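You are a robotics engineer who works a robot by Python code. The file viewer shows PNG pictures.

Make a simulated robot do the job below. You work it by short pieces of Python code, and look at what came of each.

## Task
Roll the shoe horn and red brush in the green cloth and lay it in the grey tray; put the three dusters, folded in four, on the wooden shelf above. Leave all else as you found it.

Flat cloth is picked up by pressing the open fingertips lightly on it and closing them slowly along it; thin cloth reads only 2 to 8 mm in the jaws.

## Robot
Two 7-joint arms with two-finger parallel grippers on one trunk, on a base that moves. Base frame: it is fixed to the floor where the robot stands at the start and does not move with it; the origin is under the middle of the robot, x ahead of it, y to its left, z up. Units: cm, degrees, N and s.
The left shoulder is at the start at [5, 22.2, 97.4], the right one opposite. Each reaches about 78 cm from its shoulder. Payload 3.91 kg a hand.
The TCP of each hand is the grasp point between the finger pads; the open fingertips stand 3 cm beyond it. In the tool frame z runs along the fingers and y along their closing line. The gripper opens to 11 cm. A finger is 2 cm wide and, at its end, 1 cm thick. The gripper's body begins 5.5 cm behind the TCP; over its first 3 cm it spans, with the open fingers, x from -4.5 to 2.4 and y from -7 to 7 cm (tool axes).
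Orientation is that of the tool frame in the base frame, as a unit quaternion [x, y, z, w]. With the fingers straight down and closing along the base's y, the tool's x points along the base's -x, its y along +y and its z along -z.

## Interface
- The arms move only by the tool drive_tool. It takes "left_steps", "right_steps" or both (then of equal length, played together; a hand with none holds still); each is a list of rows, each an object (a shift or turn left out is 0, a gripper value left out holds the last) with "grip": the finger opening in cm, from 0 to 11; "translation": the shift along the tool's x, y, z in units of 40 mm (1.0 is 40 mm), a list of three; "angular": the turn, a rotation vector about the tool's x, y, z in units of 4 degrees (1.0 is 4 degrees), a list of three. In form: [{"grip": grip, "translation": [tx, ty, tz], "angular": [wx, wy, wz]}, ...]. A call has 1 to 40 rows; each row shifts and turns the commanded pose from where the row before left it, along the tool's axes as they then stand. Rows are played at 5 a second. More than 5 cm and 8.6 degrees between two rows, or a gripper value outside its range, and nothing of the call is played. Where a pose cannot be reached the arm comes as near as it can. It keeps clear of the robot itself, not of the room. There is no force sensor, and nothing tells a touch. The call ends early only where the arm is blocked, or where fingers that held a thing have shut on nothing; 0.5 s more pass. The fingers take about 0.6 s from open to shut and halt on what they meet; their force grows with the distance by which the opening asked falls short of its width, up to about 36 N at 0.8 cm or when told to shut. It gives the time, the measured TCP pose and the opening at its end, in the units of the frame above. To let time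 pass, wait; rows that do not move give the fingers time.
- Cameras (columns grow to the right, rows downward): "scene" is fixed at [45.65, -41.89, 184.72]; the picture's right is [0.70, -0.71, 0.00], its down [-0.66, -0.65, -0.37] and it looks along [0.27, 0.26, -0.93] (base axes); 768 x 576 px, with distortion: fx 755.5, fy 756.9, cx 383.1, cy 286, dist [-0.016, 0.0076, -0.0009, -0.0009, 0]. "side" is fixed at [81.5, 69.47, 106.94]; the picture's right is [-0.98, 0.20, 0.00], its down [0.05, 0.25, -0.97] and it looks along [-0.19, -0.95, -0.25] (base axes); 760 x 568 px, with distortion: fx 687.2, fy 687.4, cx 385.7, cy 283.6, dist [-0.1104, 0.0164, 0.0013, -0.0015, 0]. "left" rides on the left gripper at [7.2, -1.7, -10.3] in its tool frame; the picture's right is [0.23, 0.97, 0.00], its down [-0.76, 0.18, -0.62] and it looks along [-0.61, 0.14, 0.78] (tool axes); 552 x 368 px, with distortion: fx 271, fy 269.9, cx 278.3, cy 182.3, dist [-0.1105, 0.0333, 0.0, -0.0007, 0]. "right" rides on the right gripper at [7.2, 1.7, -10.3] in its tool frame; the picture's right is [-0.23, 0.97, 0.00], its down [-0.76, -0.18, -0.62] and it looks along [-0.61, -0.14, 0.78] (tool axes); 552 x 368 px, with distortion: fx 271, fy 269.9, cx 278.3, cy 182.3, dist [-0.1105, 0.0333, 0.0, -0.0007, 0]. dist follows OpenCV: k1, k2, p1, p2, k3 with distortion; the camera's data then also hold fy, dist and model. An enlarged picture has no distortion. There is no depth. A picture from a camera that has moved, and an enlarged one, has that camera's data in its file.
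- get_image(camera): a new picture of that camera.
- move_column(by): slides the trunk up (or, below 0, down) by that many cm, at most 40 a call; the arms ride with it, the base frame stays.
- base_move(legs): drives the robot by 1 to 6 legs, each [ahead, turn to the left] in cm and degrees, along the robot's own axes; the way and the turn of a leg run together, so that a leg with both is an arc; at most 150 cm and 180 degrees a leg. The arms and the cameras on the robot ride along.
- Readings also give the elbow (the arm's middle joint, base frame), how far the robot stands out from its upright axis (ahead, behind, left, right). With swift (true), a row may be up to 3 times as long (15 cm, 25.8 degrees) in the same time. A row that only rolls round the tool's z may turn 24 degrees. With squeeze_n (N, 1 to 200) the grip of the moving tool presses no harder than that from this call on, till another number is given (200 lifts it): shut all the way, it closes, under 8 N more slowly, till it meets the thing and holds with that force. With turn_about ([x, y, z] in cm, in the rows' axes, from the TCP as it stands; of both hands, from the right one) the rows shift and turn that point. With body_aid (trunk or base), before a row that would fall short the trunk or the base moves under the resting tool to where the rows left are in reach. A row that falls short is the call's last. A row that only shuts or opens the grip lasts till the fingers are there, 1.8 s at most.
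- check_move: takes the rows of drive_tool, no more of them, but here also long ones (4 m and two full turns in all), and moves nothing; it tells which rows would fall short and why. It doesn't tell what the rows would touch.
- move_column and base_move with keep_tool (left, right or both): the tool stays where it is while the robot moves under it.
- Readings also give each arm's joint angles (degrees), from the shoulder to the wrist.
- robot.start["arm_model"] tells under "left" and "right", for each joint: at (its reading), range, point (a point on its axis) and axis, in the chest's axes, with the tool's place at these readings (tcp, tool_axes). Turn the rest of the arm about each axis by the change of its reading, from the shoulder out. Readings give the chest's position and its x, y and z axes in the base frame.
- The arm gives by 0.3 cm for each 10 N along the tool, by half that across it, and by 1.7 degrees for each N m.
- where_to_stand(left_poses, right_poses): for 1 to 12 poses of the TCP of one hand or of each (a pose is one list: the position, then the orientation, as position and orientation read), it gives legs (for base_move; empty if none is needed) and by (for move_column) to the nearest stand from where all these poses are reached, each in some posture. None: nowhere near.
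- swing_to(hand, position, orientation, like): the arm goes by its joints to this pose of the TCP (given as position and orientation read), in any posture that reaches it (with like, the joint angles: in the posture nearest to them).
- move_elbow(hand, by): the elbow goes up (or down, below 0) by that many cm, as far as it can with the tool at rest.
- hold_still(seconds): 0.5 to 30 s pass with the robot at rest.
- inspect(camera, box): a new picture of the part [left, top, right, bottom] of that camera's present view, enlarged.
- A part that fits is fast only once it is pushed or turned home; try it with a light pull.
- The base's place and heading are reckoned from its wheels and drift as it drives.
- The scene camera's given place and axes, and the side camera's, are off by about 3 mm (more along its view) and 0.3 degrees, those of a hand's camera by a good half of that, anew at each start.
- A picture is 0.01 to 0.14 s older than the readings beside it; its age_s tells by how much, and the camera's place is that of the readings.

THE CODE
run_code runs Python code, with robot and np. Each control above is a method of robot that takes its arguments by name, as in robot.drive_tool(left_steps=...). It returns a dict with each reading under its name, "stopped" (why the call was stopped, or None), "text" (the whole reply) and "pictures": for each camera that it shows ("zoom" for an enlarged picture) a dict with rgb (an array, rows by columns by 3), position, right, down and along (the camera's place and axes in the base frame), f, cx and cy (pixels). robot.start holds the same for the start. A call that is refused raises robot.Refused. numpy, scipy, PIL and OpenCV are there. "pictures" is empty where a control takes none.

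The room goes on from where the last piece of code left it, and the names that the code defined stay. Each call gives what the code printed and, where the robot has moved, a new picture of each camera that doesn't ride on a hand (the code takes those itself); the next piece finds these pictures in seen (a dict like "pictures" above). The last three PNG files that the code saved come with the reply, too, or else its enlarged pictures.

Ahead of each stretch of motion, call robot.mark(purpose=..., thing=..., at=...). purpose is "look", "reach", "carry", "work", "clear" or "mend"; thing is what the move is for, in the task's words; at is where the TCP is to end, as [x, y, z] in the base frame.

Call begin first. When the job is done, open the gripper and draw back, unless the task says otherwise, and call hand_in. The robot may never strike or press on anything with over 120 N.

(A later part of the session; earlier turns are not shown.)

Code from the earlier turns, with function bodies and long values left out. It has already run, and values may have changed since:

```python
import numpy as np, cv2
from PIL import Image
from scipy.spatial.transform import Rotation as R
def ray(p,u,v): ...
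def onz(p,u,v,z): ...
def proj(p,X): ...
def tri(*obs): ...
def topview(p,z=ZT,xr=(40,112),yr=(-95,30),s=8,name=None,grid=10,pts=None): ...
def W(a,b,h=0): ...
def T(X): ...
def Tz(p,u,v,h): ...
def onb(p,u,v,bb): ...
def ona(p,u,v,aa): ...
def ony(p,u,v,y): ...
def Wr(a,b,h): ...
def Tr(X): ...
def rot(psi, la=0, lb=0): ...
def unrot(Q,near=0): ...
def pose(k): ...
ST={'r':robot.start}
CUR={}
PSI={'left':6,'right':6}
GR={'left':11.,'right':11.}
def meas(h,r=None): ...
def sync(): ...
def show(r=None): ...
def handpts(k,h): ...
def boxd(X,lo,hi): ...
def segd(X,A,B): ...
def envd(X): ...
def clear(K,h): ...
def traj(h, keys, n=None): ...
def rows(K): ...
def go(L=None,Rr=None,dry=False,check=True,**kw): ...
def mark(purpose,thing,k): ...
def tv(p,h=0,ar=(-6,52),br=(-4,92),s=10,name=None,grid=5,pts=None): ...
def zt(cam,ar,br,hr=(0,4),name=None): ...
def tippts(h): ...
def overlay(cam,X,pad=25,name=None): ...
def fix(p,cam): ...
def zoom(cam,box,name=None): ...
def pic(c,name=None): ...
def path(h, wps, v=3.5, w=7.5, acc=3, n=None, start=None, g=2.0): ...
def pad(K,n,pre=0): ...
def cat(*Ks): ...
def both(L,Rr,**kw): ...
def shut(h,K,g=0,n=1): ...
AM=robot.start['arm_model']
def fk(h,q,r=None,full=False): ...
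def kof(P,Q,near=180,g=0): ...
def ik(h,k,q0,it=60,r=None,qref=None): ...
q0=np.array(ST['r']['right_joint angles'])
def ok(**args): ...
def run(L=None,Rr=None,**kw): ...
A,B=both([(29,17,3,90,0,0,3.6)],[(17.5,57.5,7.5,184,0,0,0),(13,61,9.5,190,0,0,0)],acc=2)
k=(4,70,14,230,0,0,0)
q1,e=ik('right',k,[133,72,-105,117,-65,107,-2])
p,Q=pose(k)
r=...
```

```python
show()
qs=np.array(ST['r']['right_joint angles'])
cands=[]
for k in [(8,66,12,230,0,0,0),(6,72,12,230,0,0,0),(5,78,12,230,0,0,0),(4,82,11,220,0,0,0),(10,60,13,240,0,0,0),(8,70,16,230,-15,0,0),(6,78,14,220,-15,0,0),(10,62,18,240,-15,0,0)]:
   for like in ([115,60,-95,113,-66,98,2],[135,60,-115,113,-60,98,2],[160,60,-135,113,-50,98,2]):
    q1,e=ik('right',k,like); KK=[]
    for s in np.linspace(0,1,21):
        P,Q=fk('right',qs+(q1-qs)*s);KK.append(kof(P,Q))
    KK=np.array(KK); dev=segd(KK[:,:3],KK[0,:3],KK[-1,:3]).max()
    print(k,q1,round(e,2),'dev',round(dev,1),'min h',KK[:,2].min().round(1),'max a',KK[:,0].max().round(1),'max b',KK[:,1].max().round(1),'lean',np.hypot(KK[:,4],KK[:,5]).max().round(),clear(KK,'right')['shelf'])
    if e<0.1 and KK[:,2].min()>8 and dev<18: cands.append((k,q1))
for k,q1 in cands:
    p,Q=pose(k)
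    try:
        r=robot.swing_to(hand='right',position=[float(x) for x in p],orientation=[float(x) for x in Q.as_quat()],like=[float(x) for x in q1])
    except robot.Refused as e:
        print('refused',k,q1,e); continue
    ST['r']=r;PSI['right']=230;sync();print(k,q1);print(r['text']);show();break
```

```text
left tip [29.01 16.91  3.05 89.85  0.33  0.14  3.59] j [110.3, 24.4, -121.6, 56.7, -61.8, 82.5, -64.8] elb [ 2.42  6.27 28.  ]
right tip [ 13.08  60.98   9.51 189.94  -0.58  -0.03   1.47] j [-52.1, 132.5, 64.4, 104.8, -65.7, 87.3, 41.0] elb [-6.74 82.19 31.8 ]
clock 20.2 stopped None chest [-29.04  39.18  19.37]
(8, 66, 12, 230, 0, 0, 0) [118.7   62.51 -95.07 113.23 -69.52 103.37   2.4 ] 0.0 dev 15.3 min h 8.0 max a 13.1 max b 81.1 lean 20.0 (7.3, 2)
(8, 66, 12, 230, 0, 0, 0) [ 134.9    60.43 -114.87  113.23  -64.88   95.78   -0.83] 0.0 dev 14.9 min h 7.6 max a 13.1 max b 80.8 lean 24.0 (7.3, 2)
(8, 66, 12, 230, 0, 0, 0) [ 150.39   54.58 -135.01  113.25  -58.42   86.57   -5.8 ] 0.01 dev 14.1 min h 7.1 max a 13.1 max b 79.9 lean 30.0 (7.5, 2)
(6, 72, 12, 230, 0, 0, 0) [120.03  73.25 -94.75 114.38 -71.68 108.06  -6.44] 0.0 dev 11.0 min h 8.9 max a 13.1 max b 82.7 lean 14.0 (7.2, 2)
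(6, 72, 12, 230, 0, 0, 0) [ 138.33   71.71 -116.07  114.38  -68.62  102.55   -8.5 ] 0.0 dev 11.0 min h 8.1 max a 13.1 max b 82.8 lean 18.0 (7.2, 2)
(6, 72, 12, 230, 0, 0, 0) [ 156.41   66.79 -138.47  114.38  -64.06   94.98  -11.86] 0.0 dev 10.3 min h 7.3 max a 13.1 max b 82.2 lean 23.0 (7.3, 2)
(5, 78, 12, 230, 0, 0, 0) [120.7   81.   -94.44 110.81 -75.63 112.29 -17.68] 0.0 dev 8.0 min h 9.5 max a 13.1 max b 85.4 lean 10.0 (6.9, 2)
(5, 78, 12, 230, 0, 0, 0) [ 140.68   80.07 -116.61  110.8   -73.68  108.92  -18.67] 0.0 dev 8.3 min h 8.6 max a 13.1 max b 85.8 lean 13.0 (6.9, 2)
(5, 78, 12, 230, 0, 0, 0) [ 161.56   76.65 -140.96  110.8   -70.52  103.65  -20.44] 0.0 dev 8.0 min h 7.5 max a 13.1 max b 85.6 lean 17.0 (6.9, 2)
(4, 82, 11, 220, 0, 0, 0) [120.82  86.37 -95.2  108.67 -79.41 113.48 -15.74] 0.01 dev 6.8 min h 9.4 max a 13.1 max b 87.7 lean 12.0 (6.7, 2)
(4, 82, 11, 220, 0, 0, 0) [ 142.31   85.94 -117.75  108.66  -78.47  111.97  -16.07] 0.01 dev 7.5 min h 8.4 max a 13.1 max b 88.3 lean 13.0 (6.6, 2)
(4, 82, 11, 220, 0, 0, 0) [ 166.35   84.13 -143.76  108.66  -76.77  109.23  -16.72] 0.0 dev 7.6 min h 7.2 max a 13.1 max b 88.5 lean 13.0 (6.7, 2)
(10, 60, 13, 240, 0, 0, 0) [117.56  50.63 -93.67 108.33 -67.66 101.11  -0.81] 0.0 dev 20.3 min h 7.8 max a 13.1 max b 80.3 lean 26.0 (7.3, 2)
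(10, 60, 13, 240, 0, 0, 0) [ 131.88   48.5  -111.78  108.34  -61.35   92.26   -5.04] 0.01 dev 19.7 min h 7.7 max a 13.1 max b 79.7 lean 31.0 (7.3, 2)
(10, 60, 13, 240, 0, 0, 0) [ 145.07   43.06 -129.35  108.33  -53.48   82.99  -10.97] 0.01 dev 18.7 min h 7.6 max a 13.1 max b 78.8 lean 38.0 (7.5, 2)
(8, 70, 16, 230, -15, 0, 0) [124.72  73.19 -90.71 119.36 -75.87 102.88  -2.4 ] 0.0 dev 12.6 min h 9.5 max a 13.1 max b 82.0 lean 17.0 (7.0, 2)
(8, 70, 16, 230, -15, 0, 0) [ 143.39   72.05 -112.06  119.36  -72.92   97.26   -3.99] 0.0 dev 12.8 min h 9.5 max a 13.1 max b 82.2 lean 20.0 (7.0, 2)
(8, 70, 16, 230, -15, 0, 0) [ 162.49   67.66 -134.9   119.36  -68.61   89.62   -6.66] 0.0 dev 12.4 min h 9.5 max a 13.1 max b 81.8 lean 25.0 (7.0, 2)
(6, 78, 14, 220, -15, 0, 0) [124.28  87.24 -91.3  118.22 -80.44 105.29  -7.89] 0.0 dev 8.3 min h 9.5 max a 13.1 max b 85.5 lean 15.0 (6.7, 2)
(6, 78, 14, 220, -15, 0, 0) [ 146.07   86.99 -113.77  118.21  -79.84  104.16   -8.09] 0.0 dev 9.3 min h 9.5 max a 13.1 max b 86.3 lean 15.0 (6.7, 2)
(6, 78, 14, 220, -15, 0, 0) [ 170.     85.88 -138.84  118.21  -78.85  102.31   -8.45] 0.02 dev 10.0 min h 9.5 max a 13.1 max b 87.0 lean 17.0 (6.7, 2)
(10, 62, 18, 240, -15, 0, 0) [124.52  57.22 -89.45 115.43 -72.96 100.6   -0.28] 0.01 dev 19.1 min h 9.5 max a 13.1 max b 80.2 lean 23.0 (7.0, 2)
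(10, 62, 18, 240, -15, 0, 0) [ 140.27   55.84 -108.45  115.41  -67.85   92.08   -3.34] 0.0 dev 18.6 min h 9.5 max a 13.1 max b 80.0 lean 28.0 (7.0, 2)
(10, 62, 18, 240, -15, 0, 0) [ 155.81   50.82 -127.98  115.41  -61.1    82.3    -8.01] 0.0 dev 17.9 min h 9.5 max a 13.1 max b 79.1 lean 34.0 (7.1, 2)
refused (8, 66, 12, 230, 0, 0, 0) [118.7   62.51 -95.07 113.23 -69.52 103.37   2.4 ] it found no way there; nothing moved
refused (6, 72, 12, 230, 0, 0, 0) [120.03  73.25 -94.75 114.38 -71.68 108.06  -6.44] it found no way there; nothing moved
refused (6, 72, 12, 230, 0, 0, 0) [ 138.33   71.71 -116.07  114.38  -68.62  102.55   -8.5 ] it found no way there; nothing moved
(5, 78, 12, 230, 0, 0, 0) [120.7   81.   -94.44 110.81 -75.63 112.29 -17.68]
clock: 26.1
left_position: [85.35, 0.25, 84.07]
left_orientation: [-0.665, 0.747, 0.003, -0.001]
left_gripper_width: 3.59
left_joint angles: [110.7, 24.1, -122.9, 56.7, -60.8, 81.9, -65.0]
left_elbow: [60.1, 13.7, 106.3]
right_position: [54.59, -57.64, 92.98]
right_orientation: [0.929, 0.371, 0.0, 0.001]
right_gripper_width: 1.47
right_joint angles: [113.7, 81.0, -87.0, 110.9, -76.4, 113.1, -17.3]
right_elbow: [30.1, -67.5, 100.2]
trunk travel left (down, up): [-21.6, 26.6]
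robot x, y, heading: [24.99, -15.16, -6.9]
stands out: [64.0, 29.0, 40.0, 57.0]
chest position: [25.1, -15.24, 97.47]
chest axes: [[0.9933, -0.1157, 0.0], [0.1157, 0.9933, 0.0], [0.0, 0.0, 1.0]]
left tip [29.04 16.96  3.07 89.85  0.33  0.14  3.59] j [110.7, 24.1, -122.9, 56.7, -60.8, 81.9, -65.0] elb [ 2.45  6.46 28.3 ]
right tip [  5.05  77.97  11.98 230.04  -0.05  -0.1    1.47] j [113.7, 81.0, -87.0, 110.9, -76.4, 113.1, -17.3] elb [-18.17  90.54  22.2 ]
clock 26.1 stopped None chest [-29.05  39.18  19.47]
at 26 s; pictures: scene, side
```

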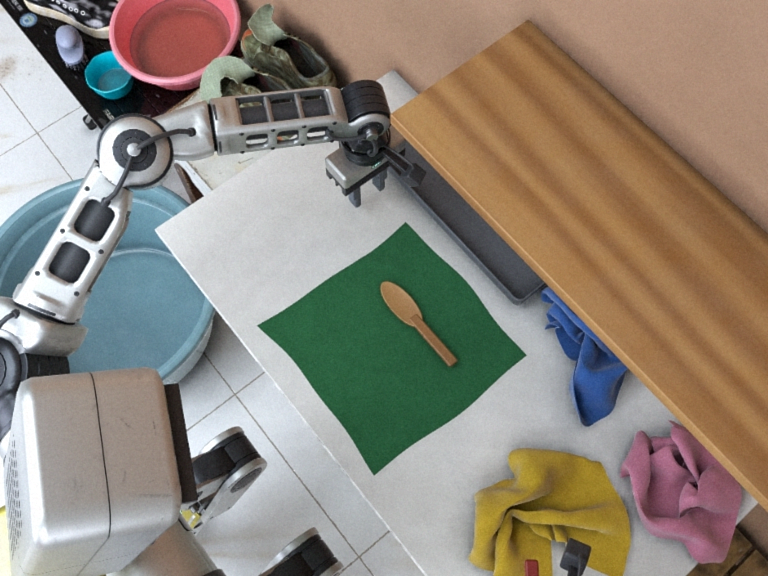

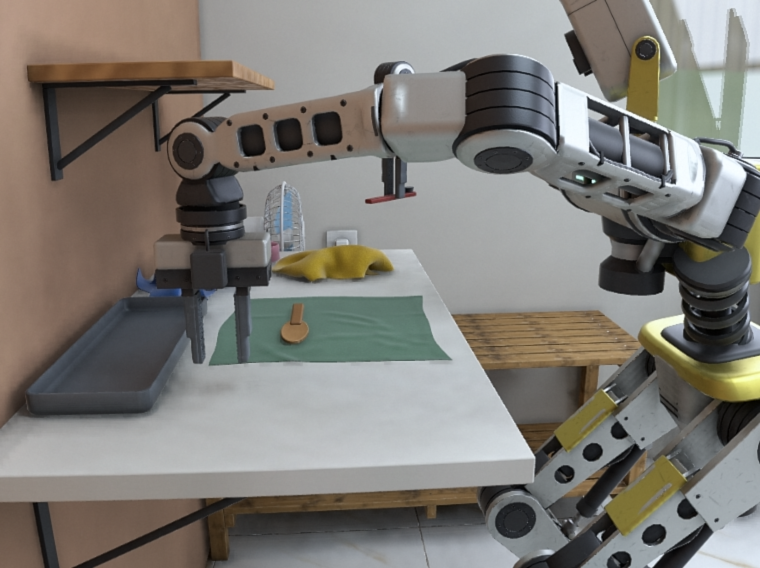

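```python
B=path('right',[(12,60,9.5,250),(20.5,43,4.6,268),(22.3,38.8,2.4,270,0,0,0,1.5)])
mark('carry','red brush onto the green cloth',[22.3,38.8,1.5,270])
run(None,B);show()
pr=pic('right','z1.png'); zt('side',(15,30),(29,46),(0,5),'z2.png');
Image.fromarray(np.hstack([tv(pr,1.1,(16,28),(26,48),30,grid=2),tv(pr,3.1,(16,28),(26,48),30,grid=2)])).save('z3.png')
```

```text
right rows 18 max step [3.9 3.8] {'table': (2.4, 18), 'shelf': (3.2, 14)}
left tip [29.04 16.96  3.08 89.85  0.33  0.14  3.59] j [110.7, 24.1, -122.9, 56.7, -60.8, 81.9, -65.0] elb [ 2.45  6.46 28.3 ]
right tip [ 22.27  38.86   2.46 269.85   0.01   0.16   1.47] j [98.1, 5.5, -93.3, 64.1, -81.6, 91.0, -31.6] elb [ 5.4  62.39 23.6 ]
clock 29.8 stopped None chest [-29.04  39.18  19.5 ]
at 30 s; pictures: scene, side, z1.png, z2.png, z3.png
```

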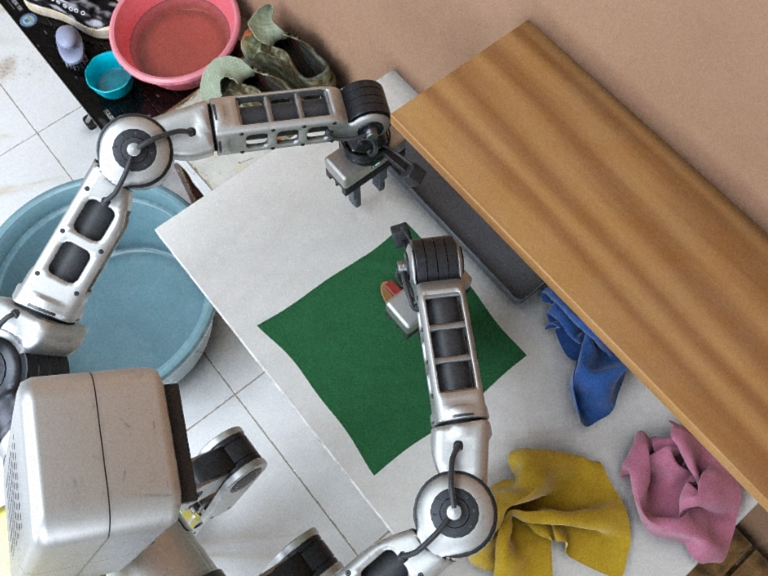

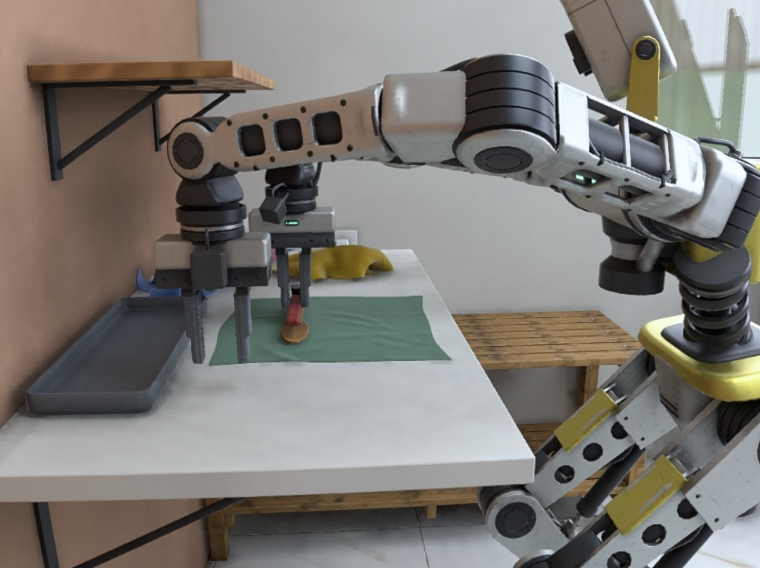

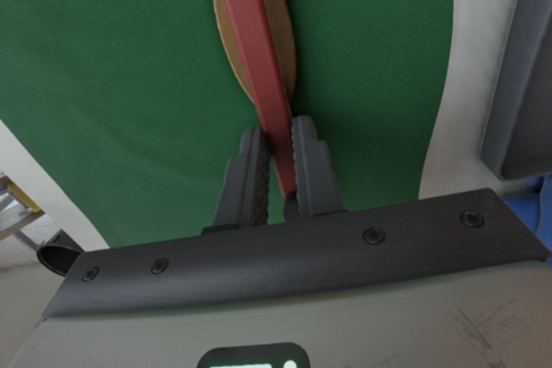

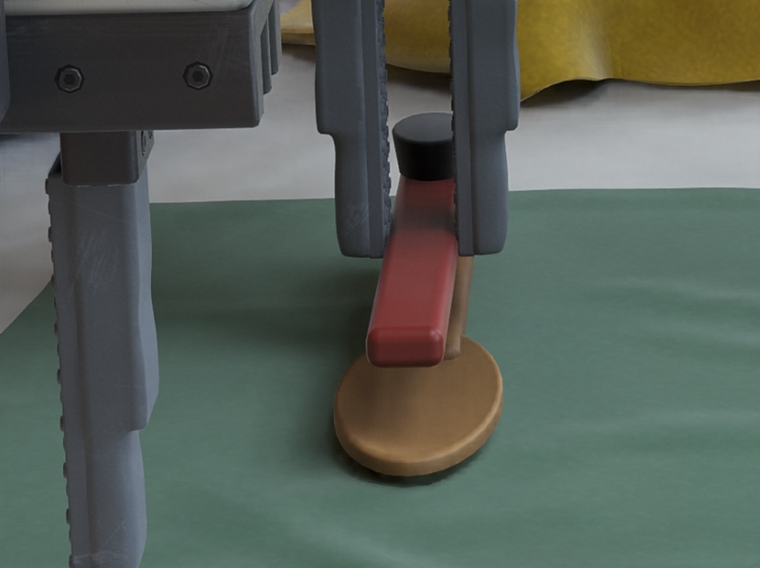

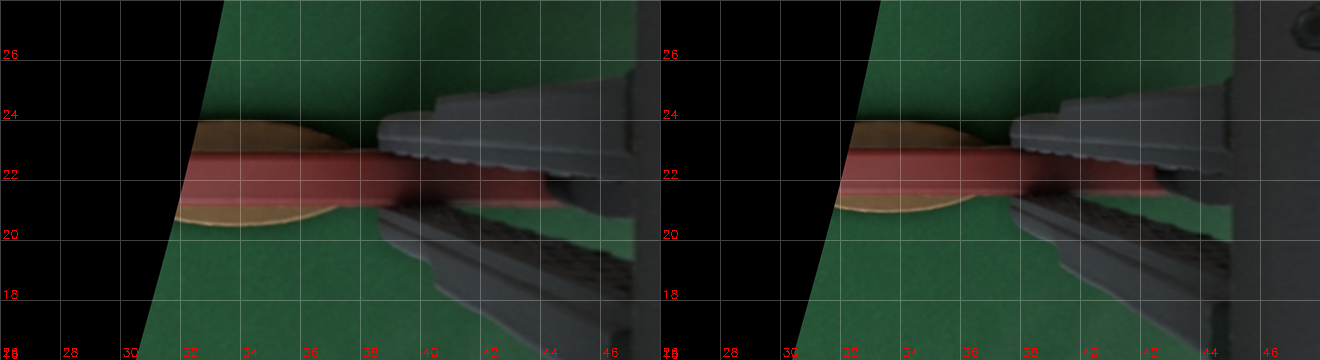

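```python
B=path('right',[(22.25,38.8,1.45,270,0,0,0,0.6)],acc=1.5)
B=cat(B,path('right',[(22.25,38.8,1.45,270,0,0,3.0)],start=B[-1],acc=1,g=1.5))
run(None,B)
A,B=both([(30.2,24,2.6,90,0,0,3.2),(30.6,26.1,1.5,90,0,0,3.2,1.5)],[(22.25,38.9,3.7,270,0,0,3.2,1.5),(25.5,44.5,3.7),(30.2,49.6,1.5,270,0,0,3.2,2)],acc=2)
A=cat(np.repeat(A[:1],4,0),A);B=pad(B,len(A)-1)
mark('reach','far edge of the green cloth',[30.2,49.6,0,270])
run(A,B);show()
pl=pic('left');pr=pic('right')
Image.fromarray(np.hstack([pl['rgb'],pr['rgb']])).save('z1.png')
zt('side',(15,35),(24,52),(0,5),'z2.png');
Image.fromarray(np.hstack([tv(pl,0.1,(22,38),(18,36),30,grid=2),tv(pr,0.1,(22,38),(40,58),30,grid=2)])).save('z3.png')
```

```text
right rows 7 max step [0.3 0. ] {'table': (1.5, 7), 'shelf': (3.7, 0)}
left rows 12 max step [2.  0.1] {'table': (1.5, 12), 'shelf': (2.1, 7), 'strut': (2.1, 9), 'tray': (1.8, 12)}
right rows 12 max step [4.3 0. ] {'table': (1.5, 0), 'shelf': (1.1, 5), 'tray': (3.6, 12)}
hands gap 3.5 12
left tip [30.67 26.07  1.56 90.34 -0.07  0.25  3.28] j [105.4, 10.1, -120.0, 45.5, -60.2, 82.4, -60.2] elb [ 4.86 13.54 26.4 ]
right tip [ 30.18  49.6    1.49 269.85  -0.14   0.33   3.28] j [95.8, 9.7, -94.1, 45.0, -83.6, 91.6, -54.9] elb [ 5.45 64.6  22.3 ]
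clock 34.4 stopped None chest [-29.05  39.18  19.5 ]
at 34 s; pictures: scene, side, z1.png, z2.png, z3.png
```

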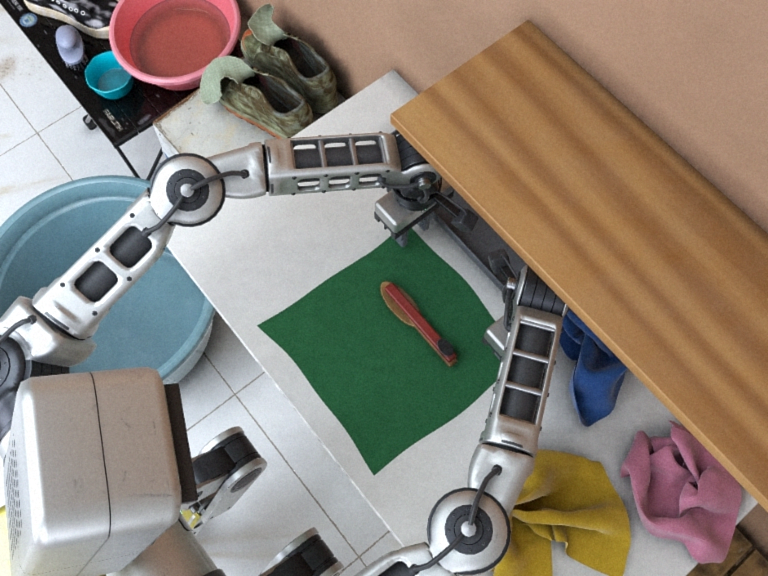

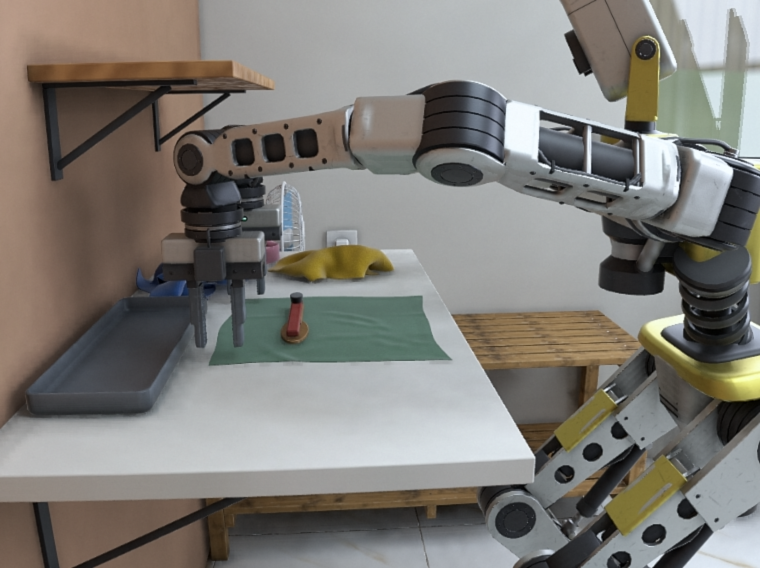

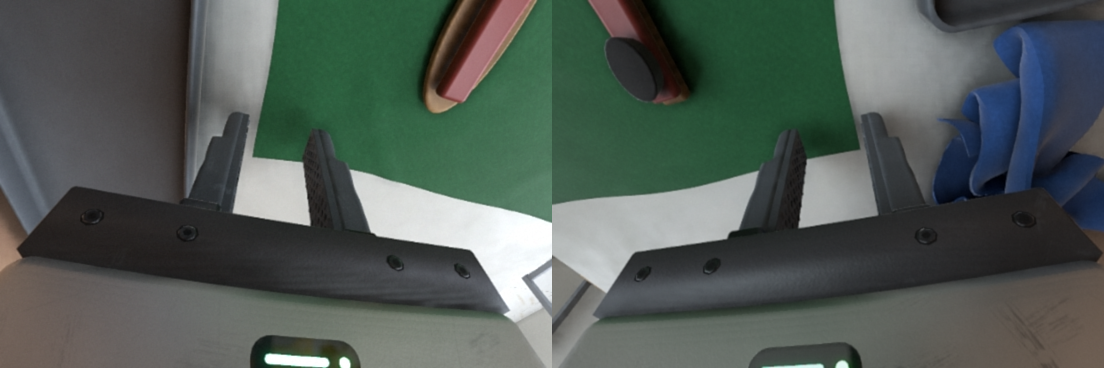

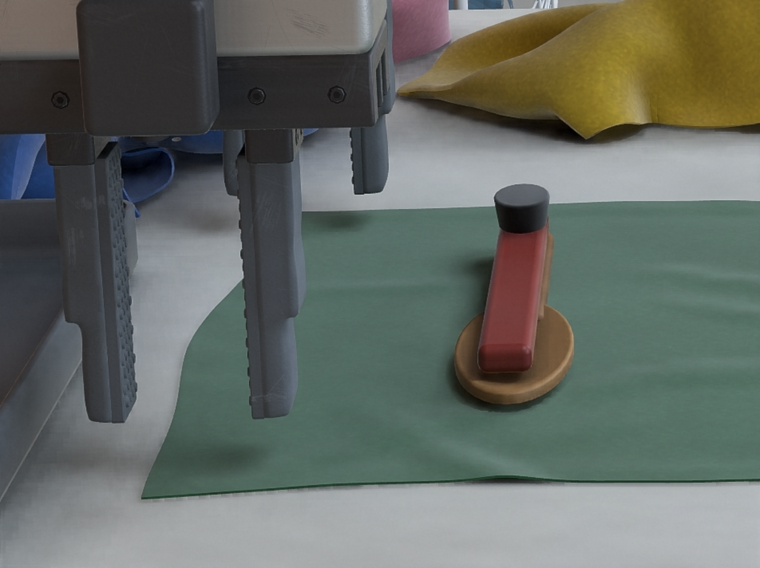

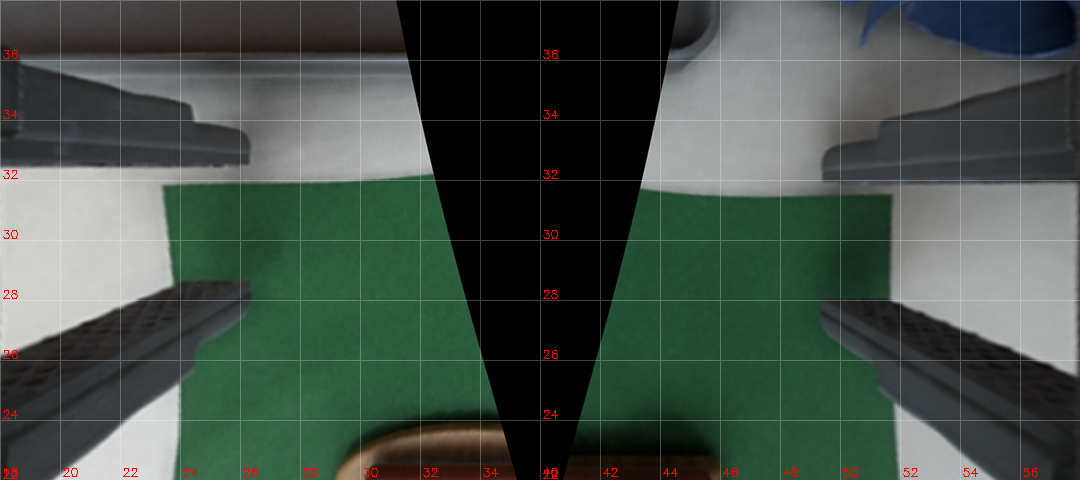

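```python
A,B=both([(30.1,26.1,0.5,90,0,0,2.8,0.8),(30.1,26.1,-0.1,90,0,0,2.8,0.4)],[(29.65,49.5,0.5,270,0,0,2.8,0.8),(29.65,49.5,-0.1,270,0,0,2.8,0.4)],acc=1.5)
run(A,B);show()
zt('side',(26,34),(24,28),(0,3),'z2.png');
```

```text
left rows 5 max step [0.6 0. ] {'table': (-0.1, 5), 'shelf': (3.2, 0), 'strut': (2.5, 0), 'tray': (1.8, 0)}
right rows 5 max step [0.6 0. ] {'table': (-0.1, 5), 'shelf': (3.2, 0), 'tray': (3.6, 0)}
hands gap 3.4 5
left tip [30.13 26.1   0.12 90.34 -0.31  0.18  2.77] j [104.9, 11.5, -120.4, 49.3, -61.1, 79.9, -58.3] elb [ 4.78 12.84 26.1 ]
right tip [ 29.61  49.55   0.14 269.85   0.01   0.16   2.88] j [94.6, 11.0, -94.5, 48.1, -84.1, 90.3, -53.1] elb [ 5.42 65.21 21.7 ]
clock 35.8 stopped None chest [-29.1   39.19  19.5 ]
at 36 s; pictures: scene, side, z2.png
```

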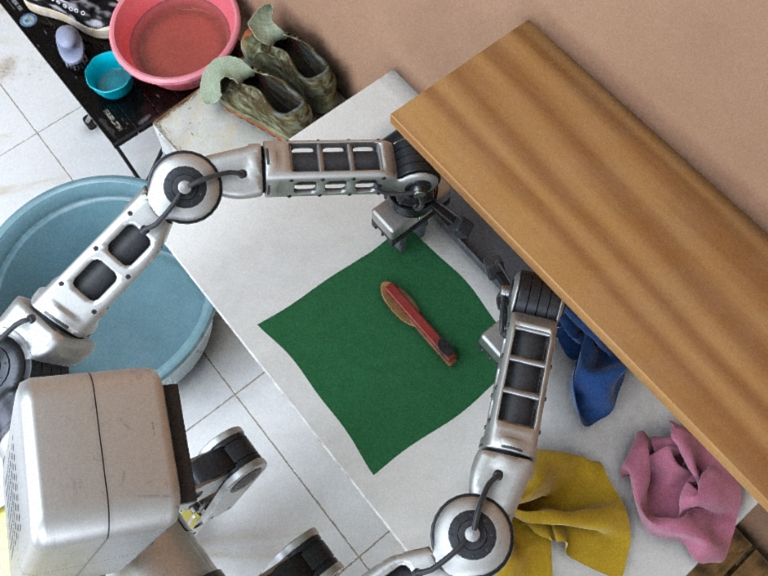

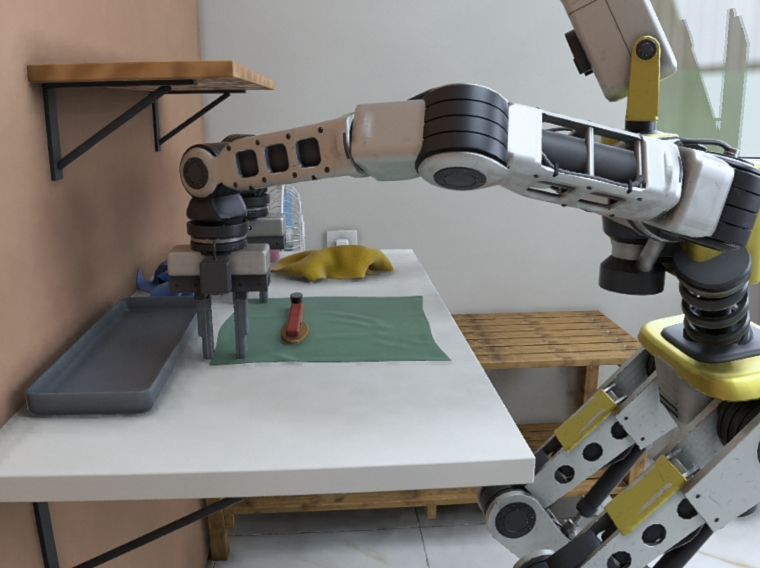

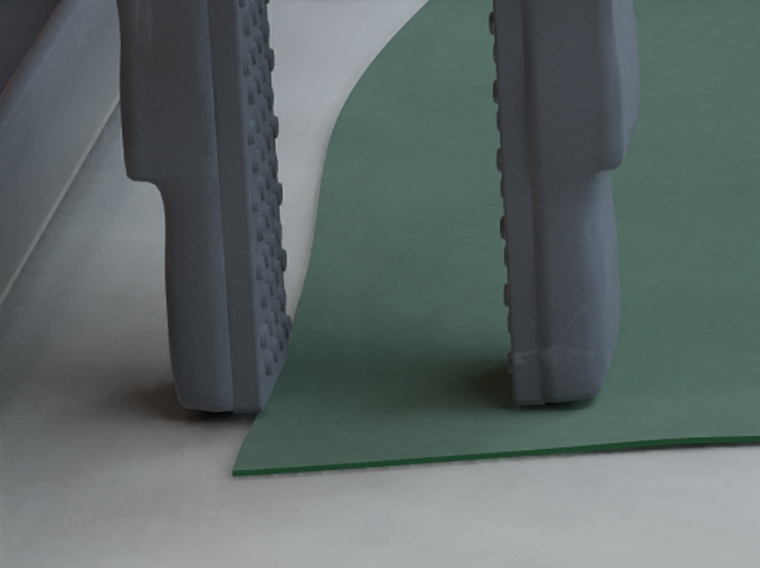

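```python
def closing(h,shift=(0,0,0),step=0.4,start=None,hold=2):
    k=(CUR[h] if start is None else start).copy(); n=int(np.ceil(k[6]/step)); e=k.copy(); e[:3]+=shift; e[6]=0
    K=np.linspace(k,e,n+1); return pad(K,n+hold)
mark('work','green cloth: pinch its far edge',[28.5,49.5,0,270])
run(closing('left',(-1.3,0,0),hold=1),closing('right',(-1.3,0,0),hold=1));show()
zt('side',(24,34),(24,28),(0,3),'z2.png');
pl=pic('left');pr=pic('right')
Image.fromarray(np.hstack([pl['rgb'],pr['rgb']])).save('z1.png')
```

```text
left rows 8 max step [0.2 0. ] {'table': (-0.1, 0), 'shelf': (4.8, 8), 'strut': (4.2, 1), 'tray': (2.5, 0)}
right rows 8 max step [0.2 0. ] {'table': (-0.1, 0), 'shelf': (4.8, 8), 'tray': (3.9, 0)}
hands gap 3.4 3
left tip [28.89 26.15  0.12 90.34 -0.72  0.12  0.2 ] j [106.7, 14.2, -120.7, 56.2, -61.8, 77.9, -54.7] elb [ 4.32 11.38 26.9 ]
right tip [ 28.32  49.5    0.14 269.85  -0.39   0.27   0.2 ] j [95.0, 14.3, -94.5, 55.4, -84.3, 89.7, -49.0] elb [ 5.1  66.85 21.9 ]
clock 37.5 stopped None chest [-29.09  39.19  19.5 ]
at 38 s; pictures: scene, side, z2.png, z1.png
```

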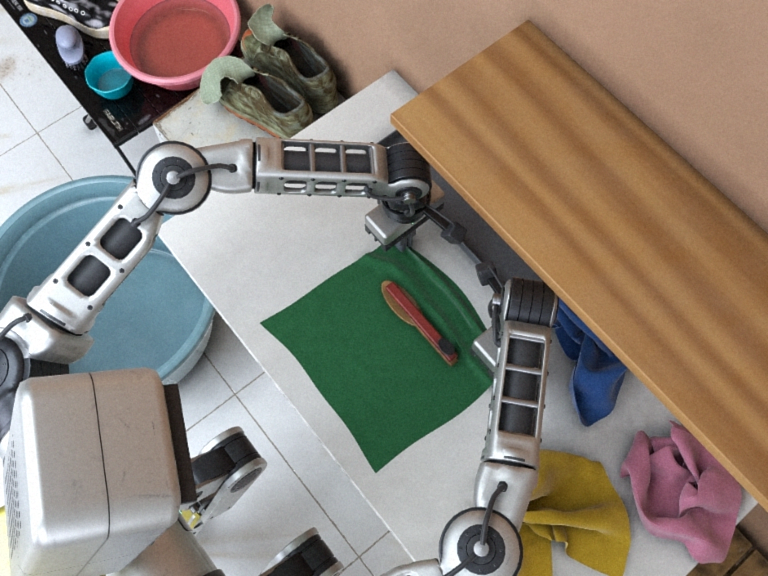

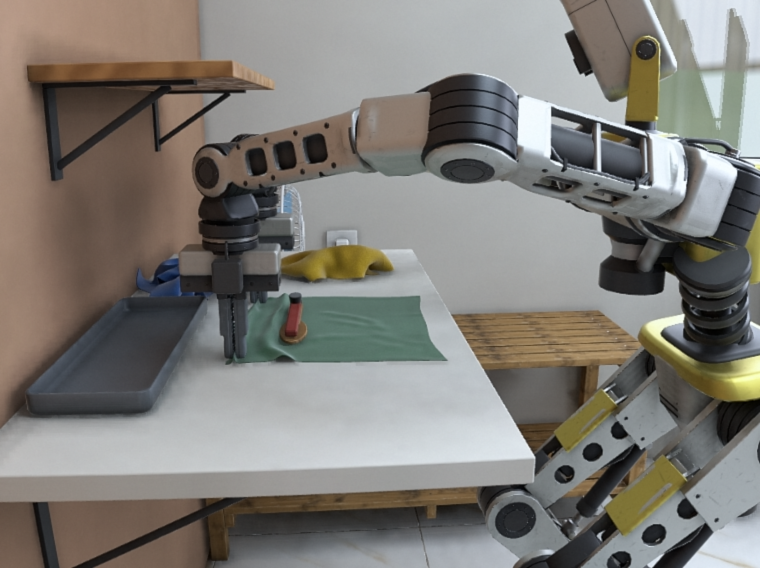

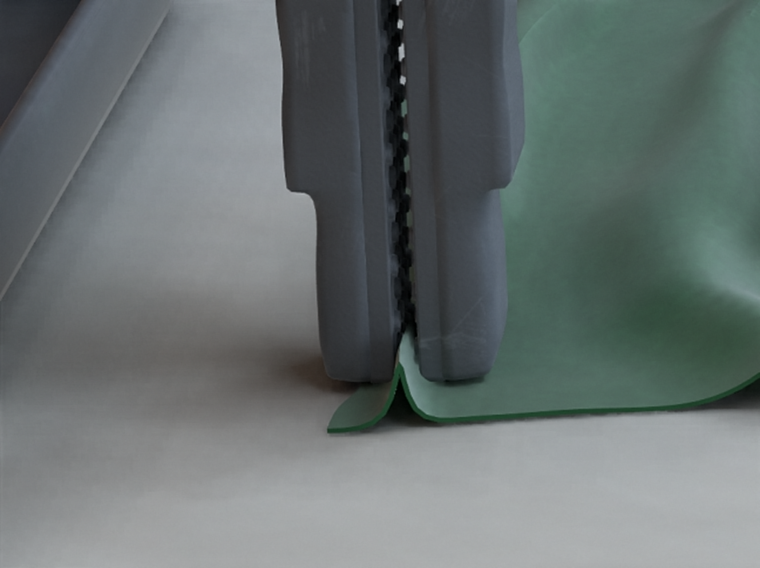

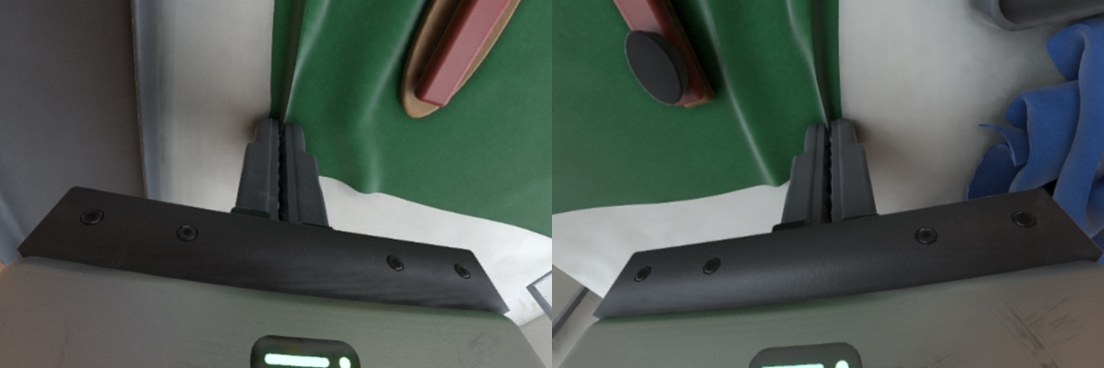

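```python
A,B=both([(27.9,26.0,2.3,90,-8,0,0),(25.7,25.9,3.9,90,-20,0,0),(23.1,25.9,4.0,90,-34,0,0),(21.2,25.9,3.0,90,-45,0,0),(20.5,25.9,2.1,90,-50,0,0)],
         [(27.4,49.6,2.3,270,-8,0,0),(25.3,49.7,4.1,270,-20,0,0),(22.9,49.7,4.4,270,-34,0,0),(21.2,49.7,3.5,270,-45,0,0),(20.5,49.7,2.6,270,-50,0,0)],v=1.3,w=4.5)
mark('work','green cloth: turn its far edge over the shoe horn and brush',B[-1])
run(A,B);show()
zt('side',(14,30),(24,50),(0,5),'z2.png');
zt('scene',(10,34),(20,56),(0,3),'z3.png');
pl=pic('left');pr=pic('right')
Image.fromarray(np.hstack([pl['rgb'],pr['rgb']])).save('z1.png')
```

```text
left rows 15 max step [1.2 4.4] {'table': (-0.1, 0), 'shelf': (3.0, 4), 'strut': (4.1, 2), 'tray': (5.1, 0)}
right rows 15 max step [1.2 4.4] {'table': (-0.1, 0), 'shelf': (3.1, 4)}
hands gap 3.4 0
left tip [ 20.48  25.96   2.02  90.15 -50.27   0.07   0.2 ] j [116.6, 36.0, -126.4, 128.2, -139.9, 68.1, 19.5] elb [-1.01  0.82 29.6 ]
right tip [ 20.43  49.64   2.61 270.06 -49.99   0.44   0.22] j [100.2, 36.7, -106.6, 126.0, -140.5, 79.6, 9.1] elb [ 0.6  77.73 23.3 ]
clock 41.2 stopped None chest [-29.05  39.18  19.42]
at 41 s; pictures: scene, side, z2.png, z3.png, z1.png
```

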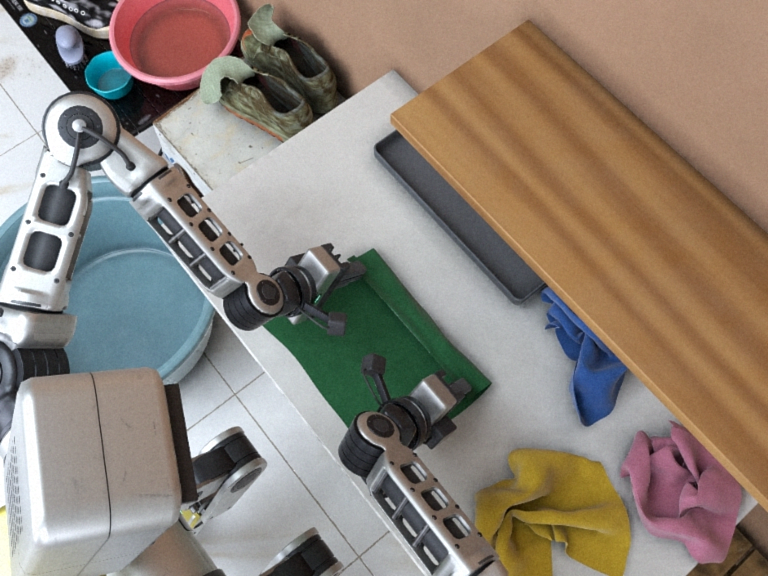

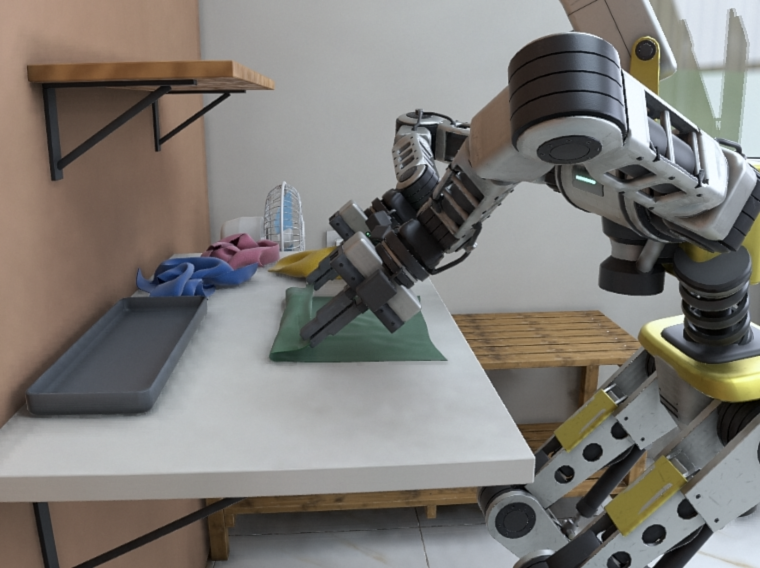

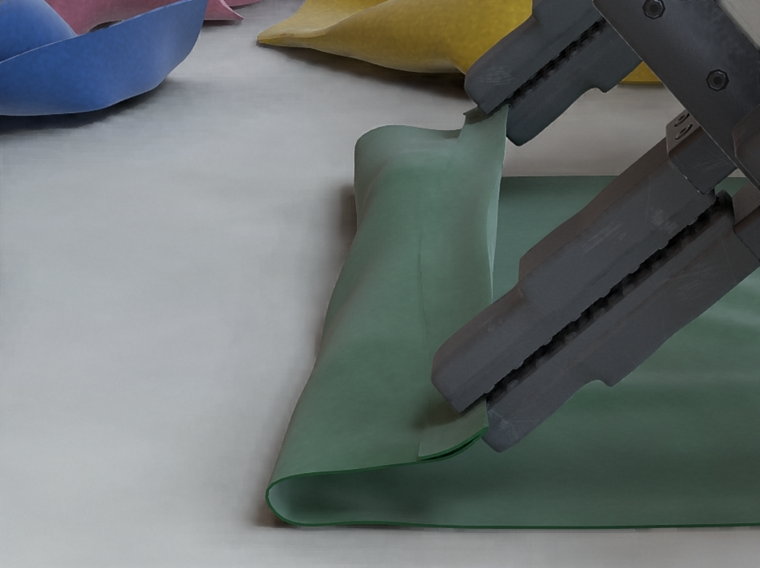

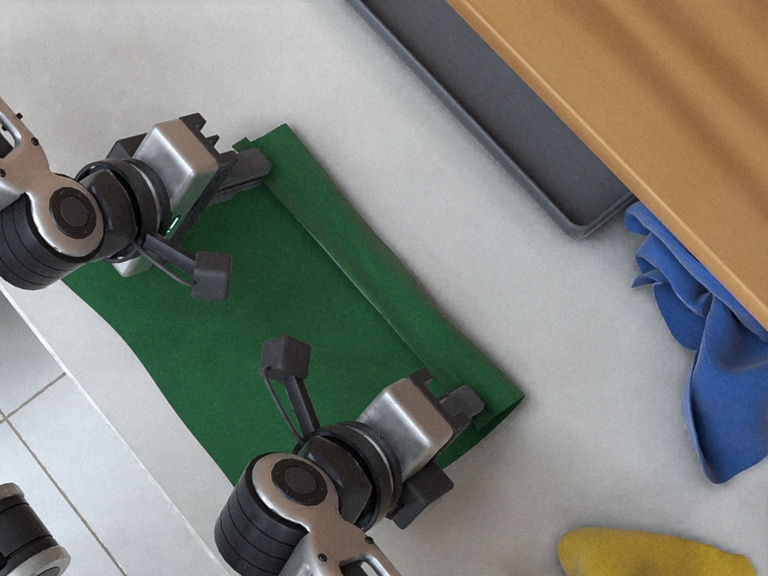

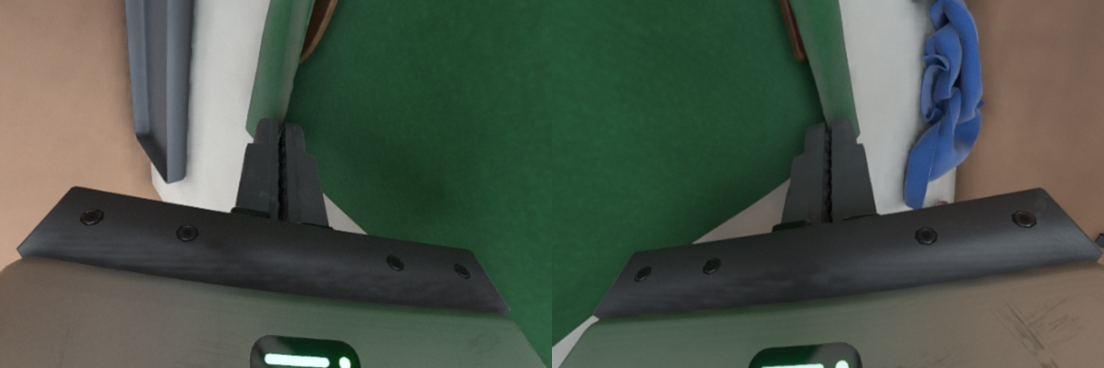

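```python
A,B=both([(20.0,25.9,2.0,90,-50,0,0)],[(20.0,49.7,2.3,270,-50,0,0)],v=0.5,acc=1)
A2,B2=both([(20.0,25.9,2.0,90,-50,0,2.0)],[(20.0,49.7,2.3,270,-50,0,2.0)],g=1,acc=1,sl=A[-1],sr=B[-1])
A3,B3=both([(17.5,25.8,3.2,90,-44,0,2.2,1.5),(10,25.7,3.5,90,-18,0,2.8),(5.3,25.7,1.8,90,0,0,2.8)],[(17.5,49.6,3.4,270,-44,0,2.2,1.5),(10,49.3,3.5,270,-18,0,2.8),(5.0,49.0,1.8,270,0,0,2.8)],v=2.5,w=6,sl=A2[-1],sr=B2[-1])
mark('reach','near edge of the green cloth',B3[-1])
run(cat(A,A2,A3),cat(B,B2,B3));show()
zt('side',(14,30),(24,50),(0,5),'z2.png');
zs=zt('scene',(0,34),(20,56),(0,3));tv(zs,1,(0,30),(20,56),24,'z3.png',grid=2)
pl=pic('left');pr=pic('right')
Image.fromarray(np.hstack([tv(pl,0.1,(-2,26),(18,36),24,grid=2),tv(pr,0.1,(-2,26),(40,58),24,grid=2)])).save('z1.png')
```

```text
left rows 19 max step [1.4 6.1] {'table': (0.5, 6)}
right rows 19 max step [1.4 6.1] {'table': (0.8, 6)}
hands gap 3.3 19
left tip [ 5.33 25.88  1.71 90.34 -0.01 -0.16  2.9 ] j [122.8, 39.6, -117.0, 124.2, -71.5, 72.7, -13.7] elb [-3.18 -0.54 31.6 ]
right tip [  4.94  49.06   1.87 270.18   0.26   0.23   2.62] j [102.3, 36.6, -93.7, 121.9, -79.4, 87.7, -5.5] elb [ 0.39 77.65 24.6 ]
clock 45.4 stopped None chest [-29.04  39.19  19.36]
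at 45 s; pictures: scene, side, z2.png, z3.png, z1.png
```

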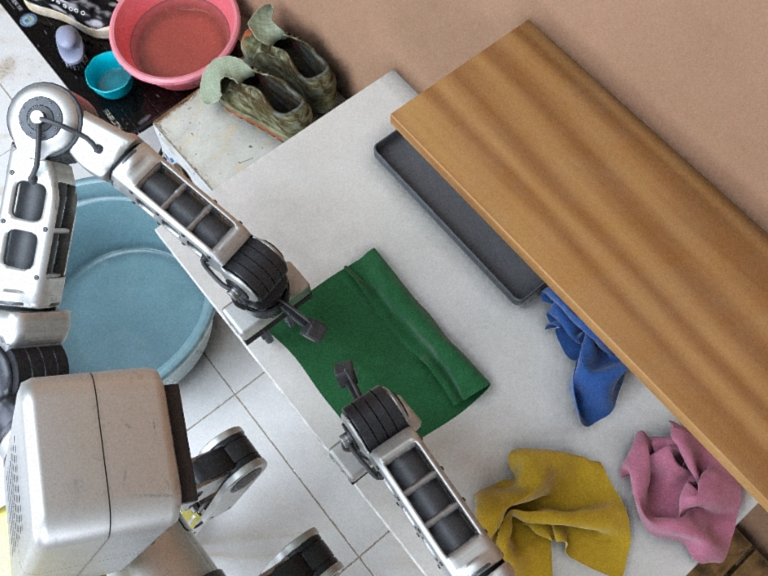

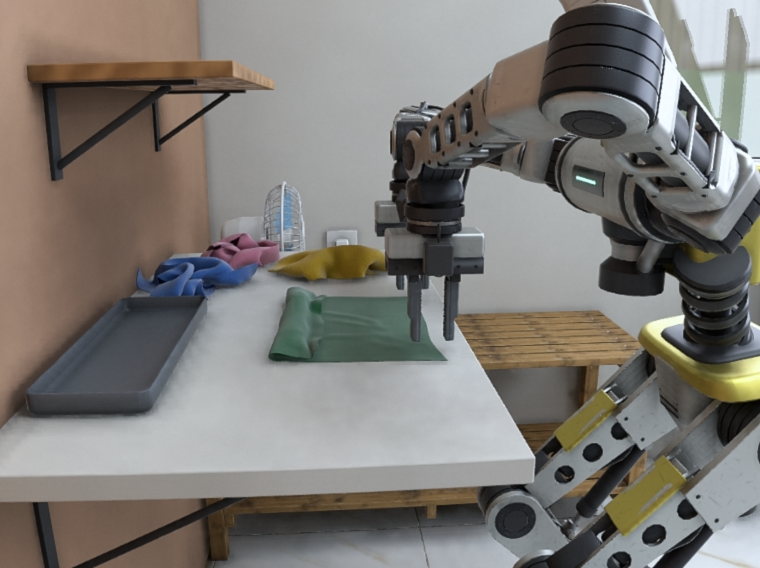

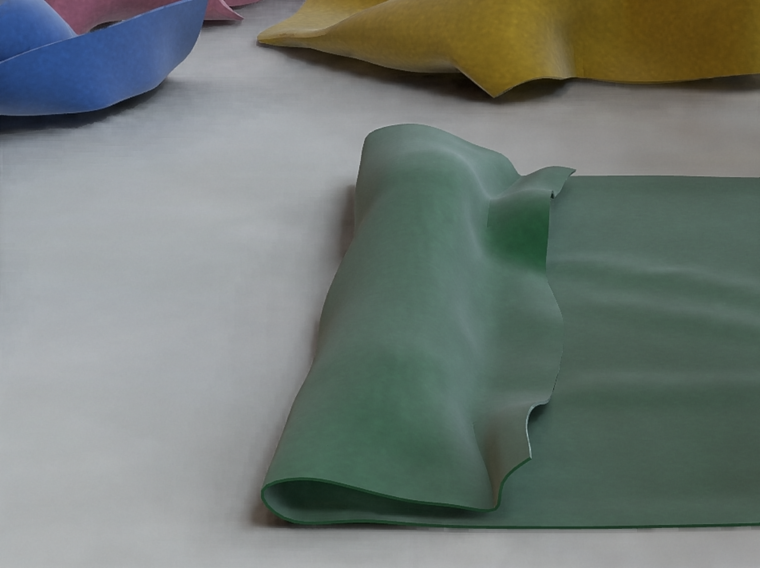

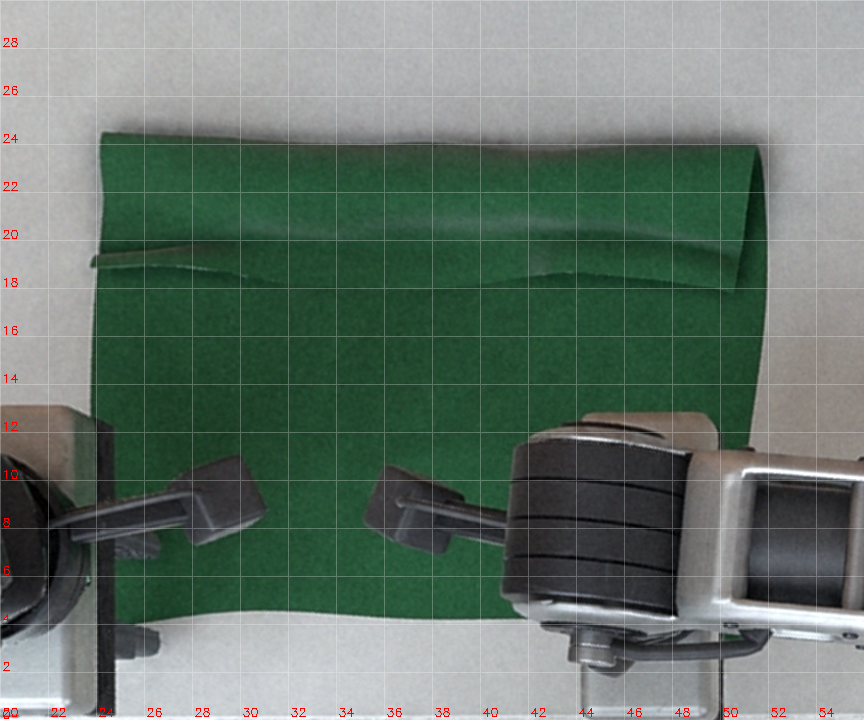

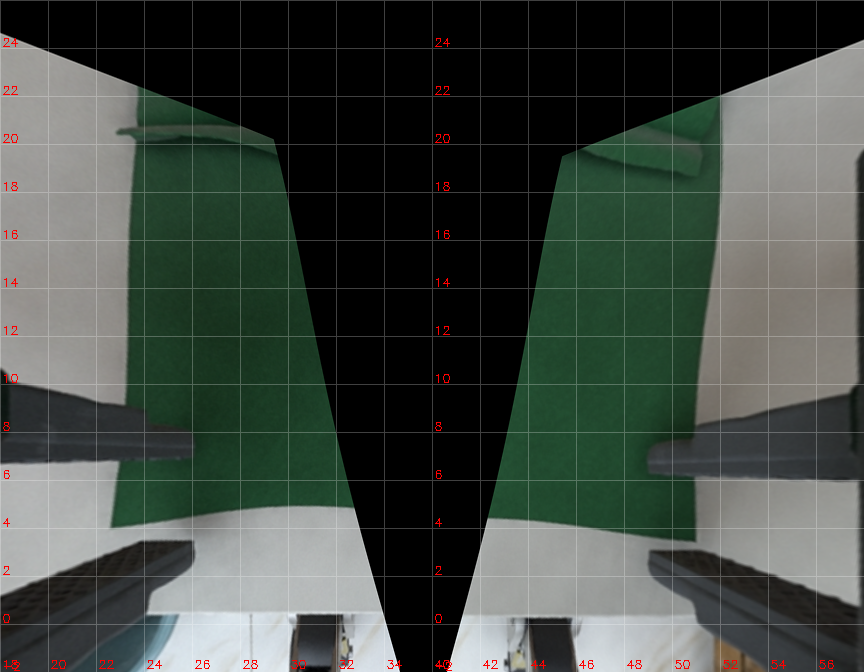

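```python
A,B=both([(6.0,25.3,0.6,90,0,0,2.6,0.8),(6.0,25.3,-0.1,90,0,0,2.6,0.4)],[(5.3,48.8,0.6,270,0,0,2.6,0.8),(5.3,48.8,-0.1,270,0,0,2.6,0.4)],acc=1.5)
A=cat(pad(A,len(A)),closing('left',(0.6,0,0),start=A[-1],hold=1));B=cat(pad(B,len(B)),closing('right',(0.6,0,0),start=B[-1],hold=1))
mark('work','green cloth: pinch its near edge',B[-1])
run(A,B);show()
pl=pic('left');pr=pic('right')
Image.fromarray(np.hstack([pl['rgb'],pr['rgb']])).save('z1.png')
arc=[(7.9,4.5,-6),(10.9,9.3,-14),(15.6,12.3,-22),(20,13.0,-28),(24.2,12.0,-31),(27,10.0,-30),(29.4,6.8,-23),(30.4,3.8,-13),(30.6,1.5,-5)]
A,B=both([(a,25.4+0.3*i/8,h,90,l,0,0) for i,(a,h,l) in enumerate(arc)],[(a-0.6,48.9+0.4*i/8,h+0.2*i/8,270,l,0,0) for i,(a,h,l) in enumerate(arc)],v=2.0,w=5)
go(A,B,dry=True);
```

```text
left rows 15 max step [0.7 0. ] {'table': (-0.1, 6)}
right rows 15 max step [0.6 0. ] {'table': (-0.1, 6)}
hands gap 3.3 0
left tip [ 6.56 25.48  0.11 90.18 -0.09 -0.08  0.18] j [120.0, 39.5, -118.3, 122.1, -74.3, 71.5, -15.3] elb [-2.57 -0.51 30.7 ]
right tip [  5.79  48.79   0.12 270.34  -0.4    0.11   0.18] j [101.0, 35.6, -96.5, 120.7, -82.6, 85.3, -6.1] elb [ 0.75 77.21 24.1 ]
clock 50.2 stopped None chest [-29.11  39.2   19.45]
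left rows 23 max step [2.1 5.1] {'table': (-0.1, 0), 'shelf': (1.7, 19), 'strut': (3.1, 21), 'tray': (3.4, 22)}
right rows 23 max step [2.1 5.1] {'table': (-0.1, 0), 'shelf': (1.7, 20), 'tray': (4.7, 22)}
hands gap 3.6 4
every row is in reach
at 50 s; pictures: scene, side, z1.png
```

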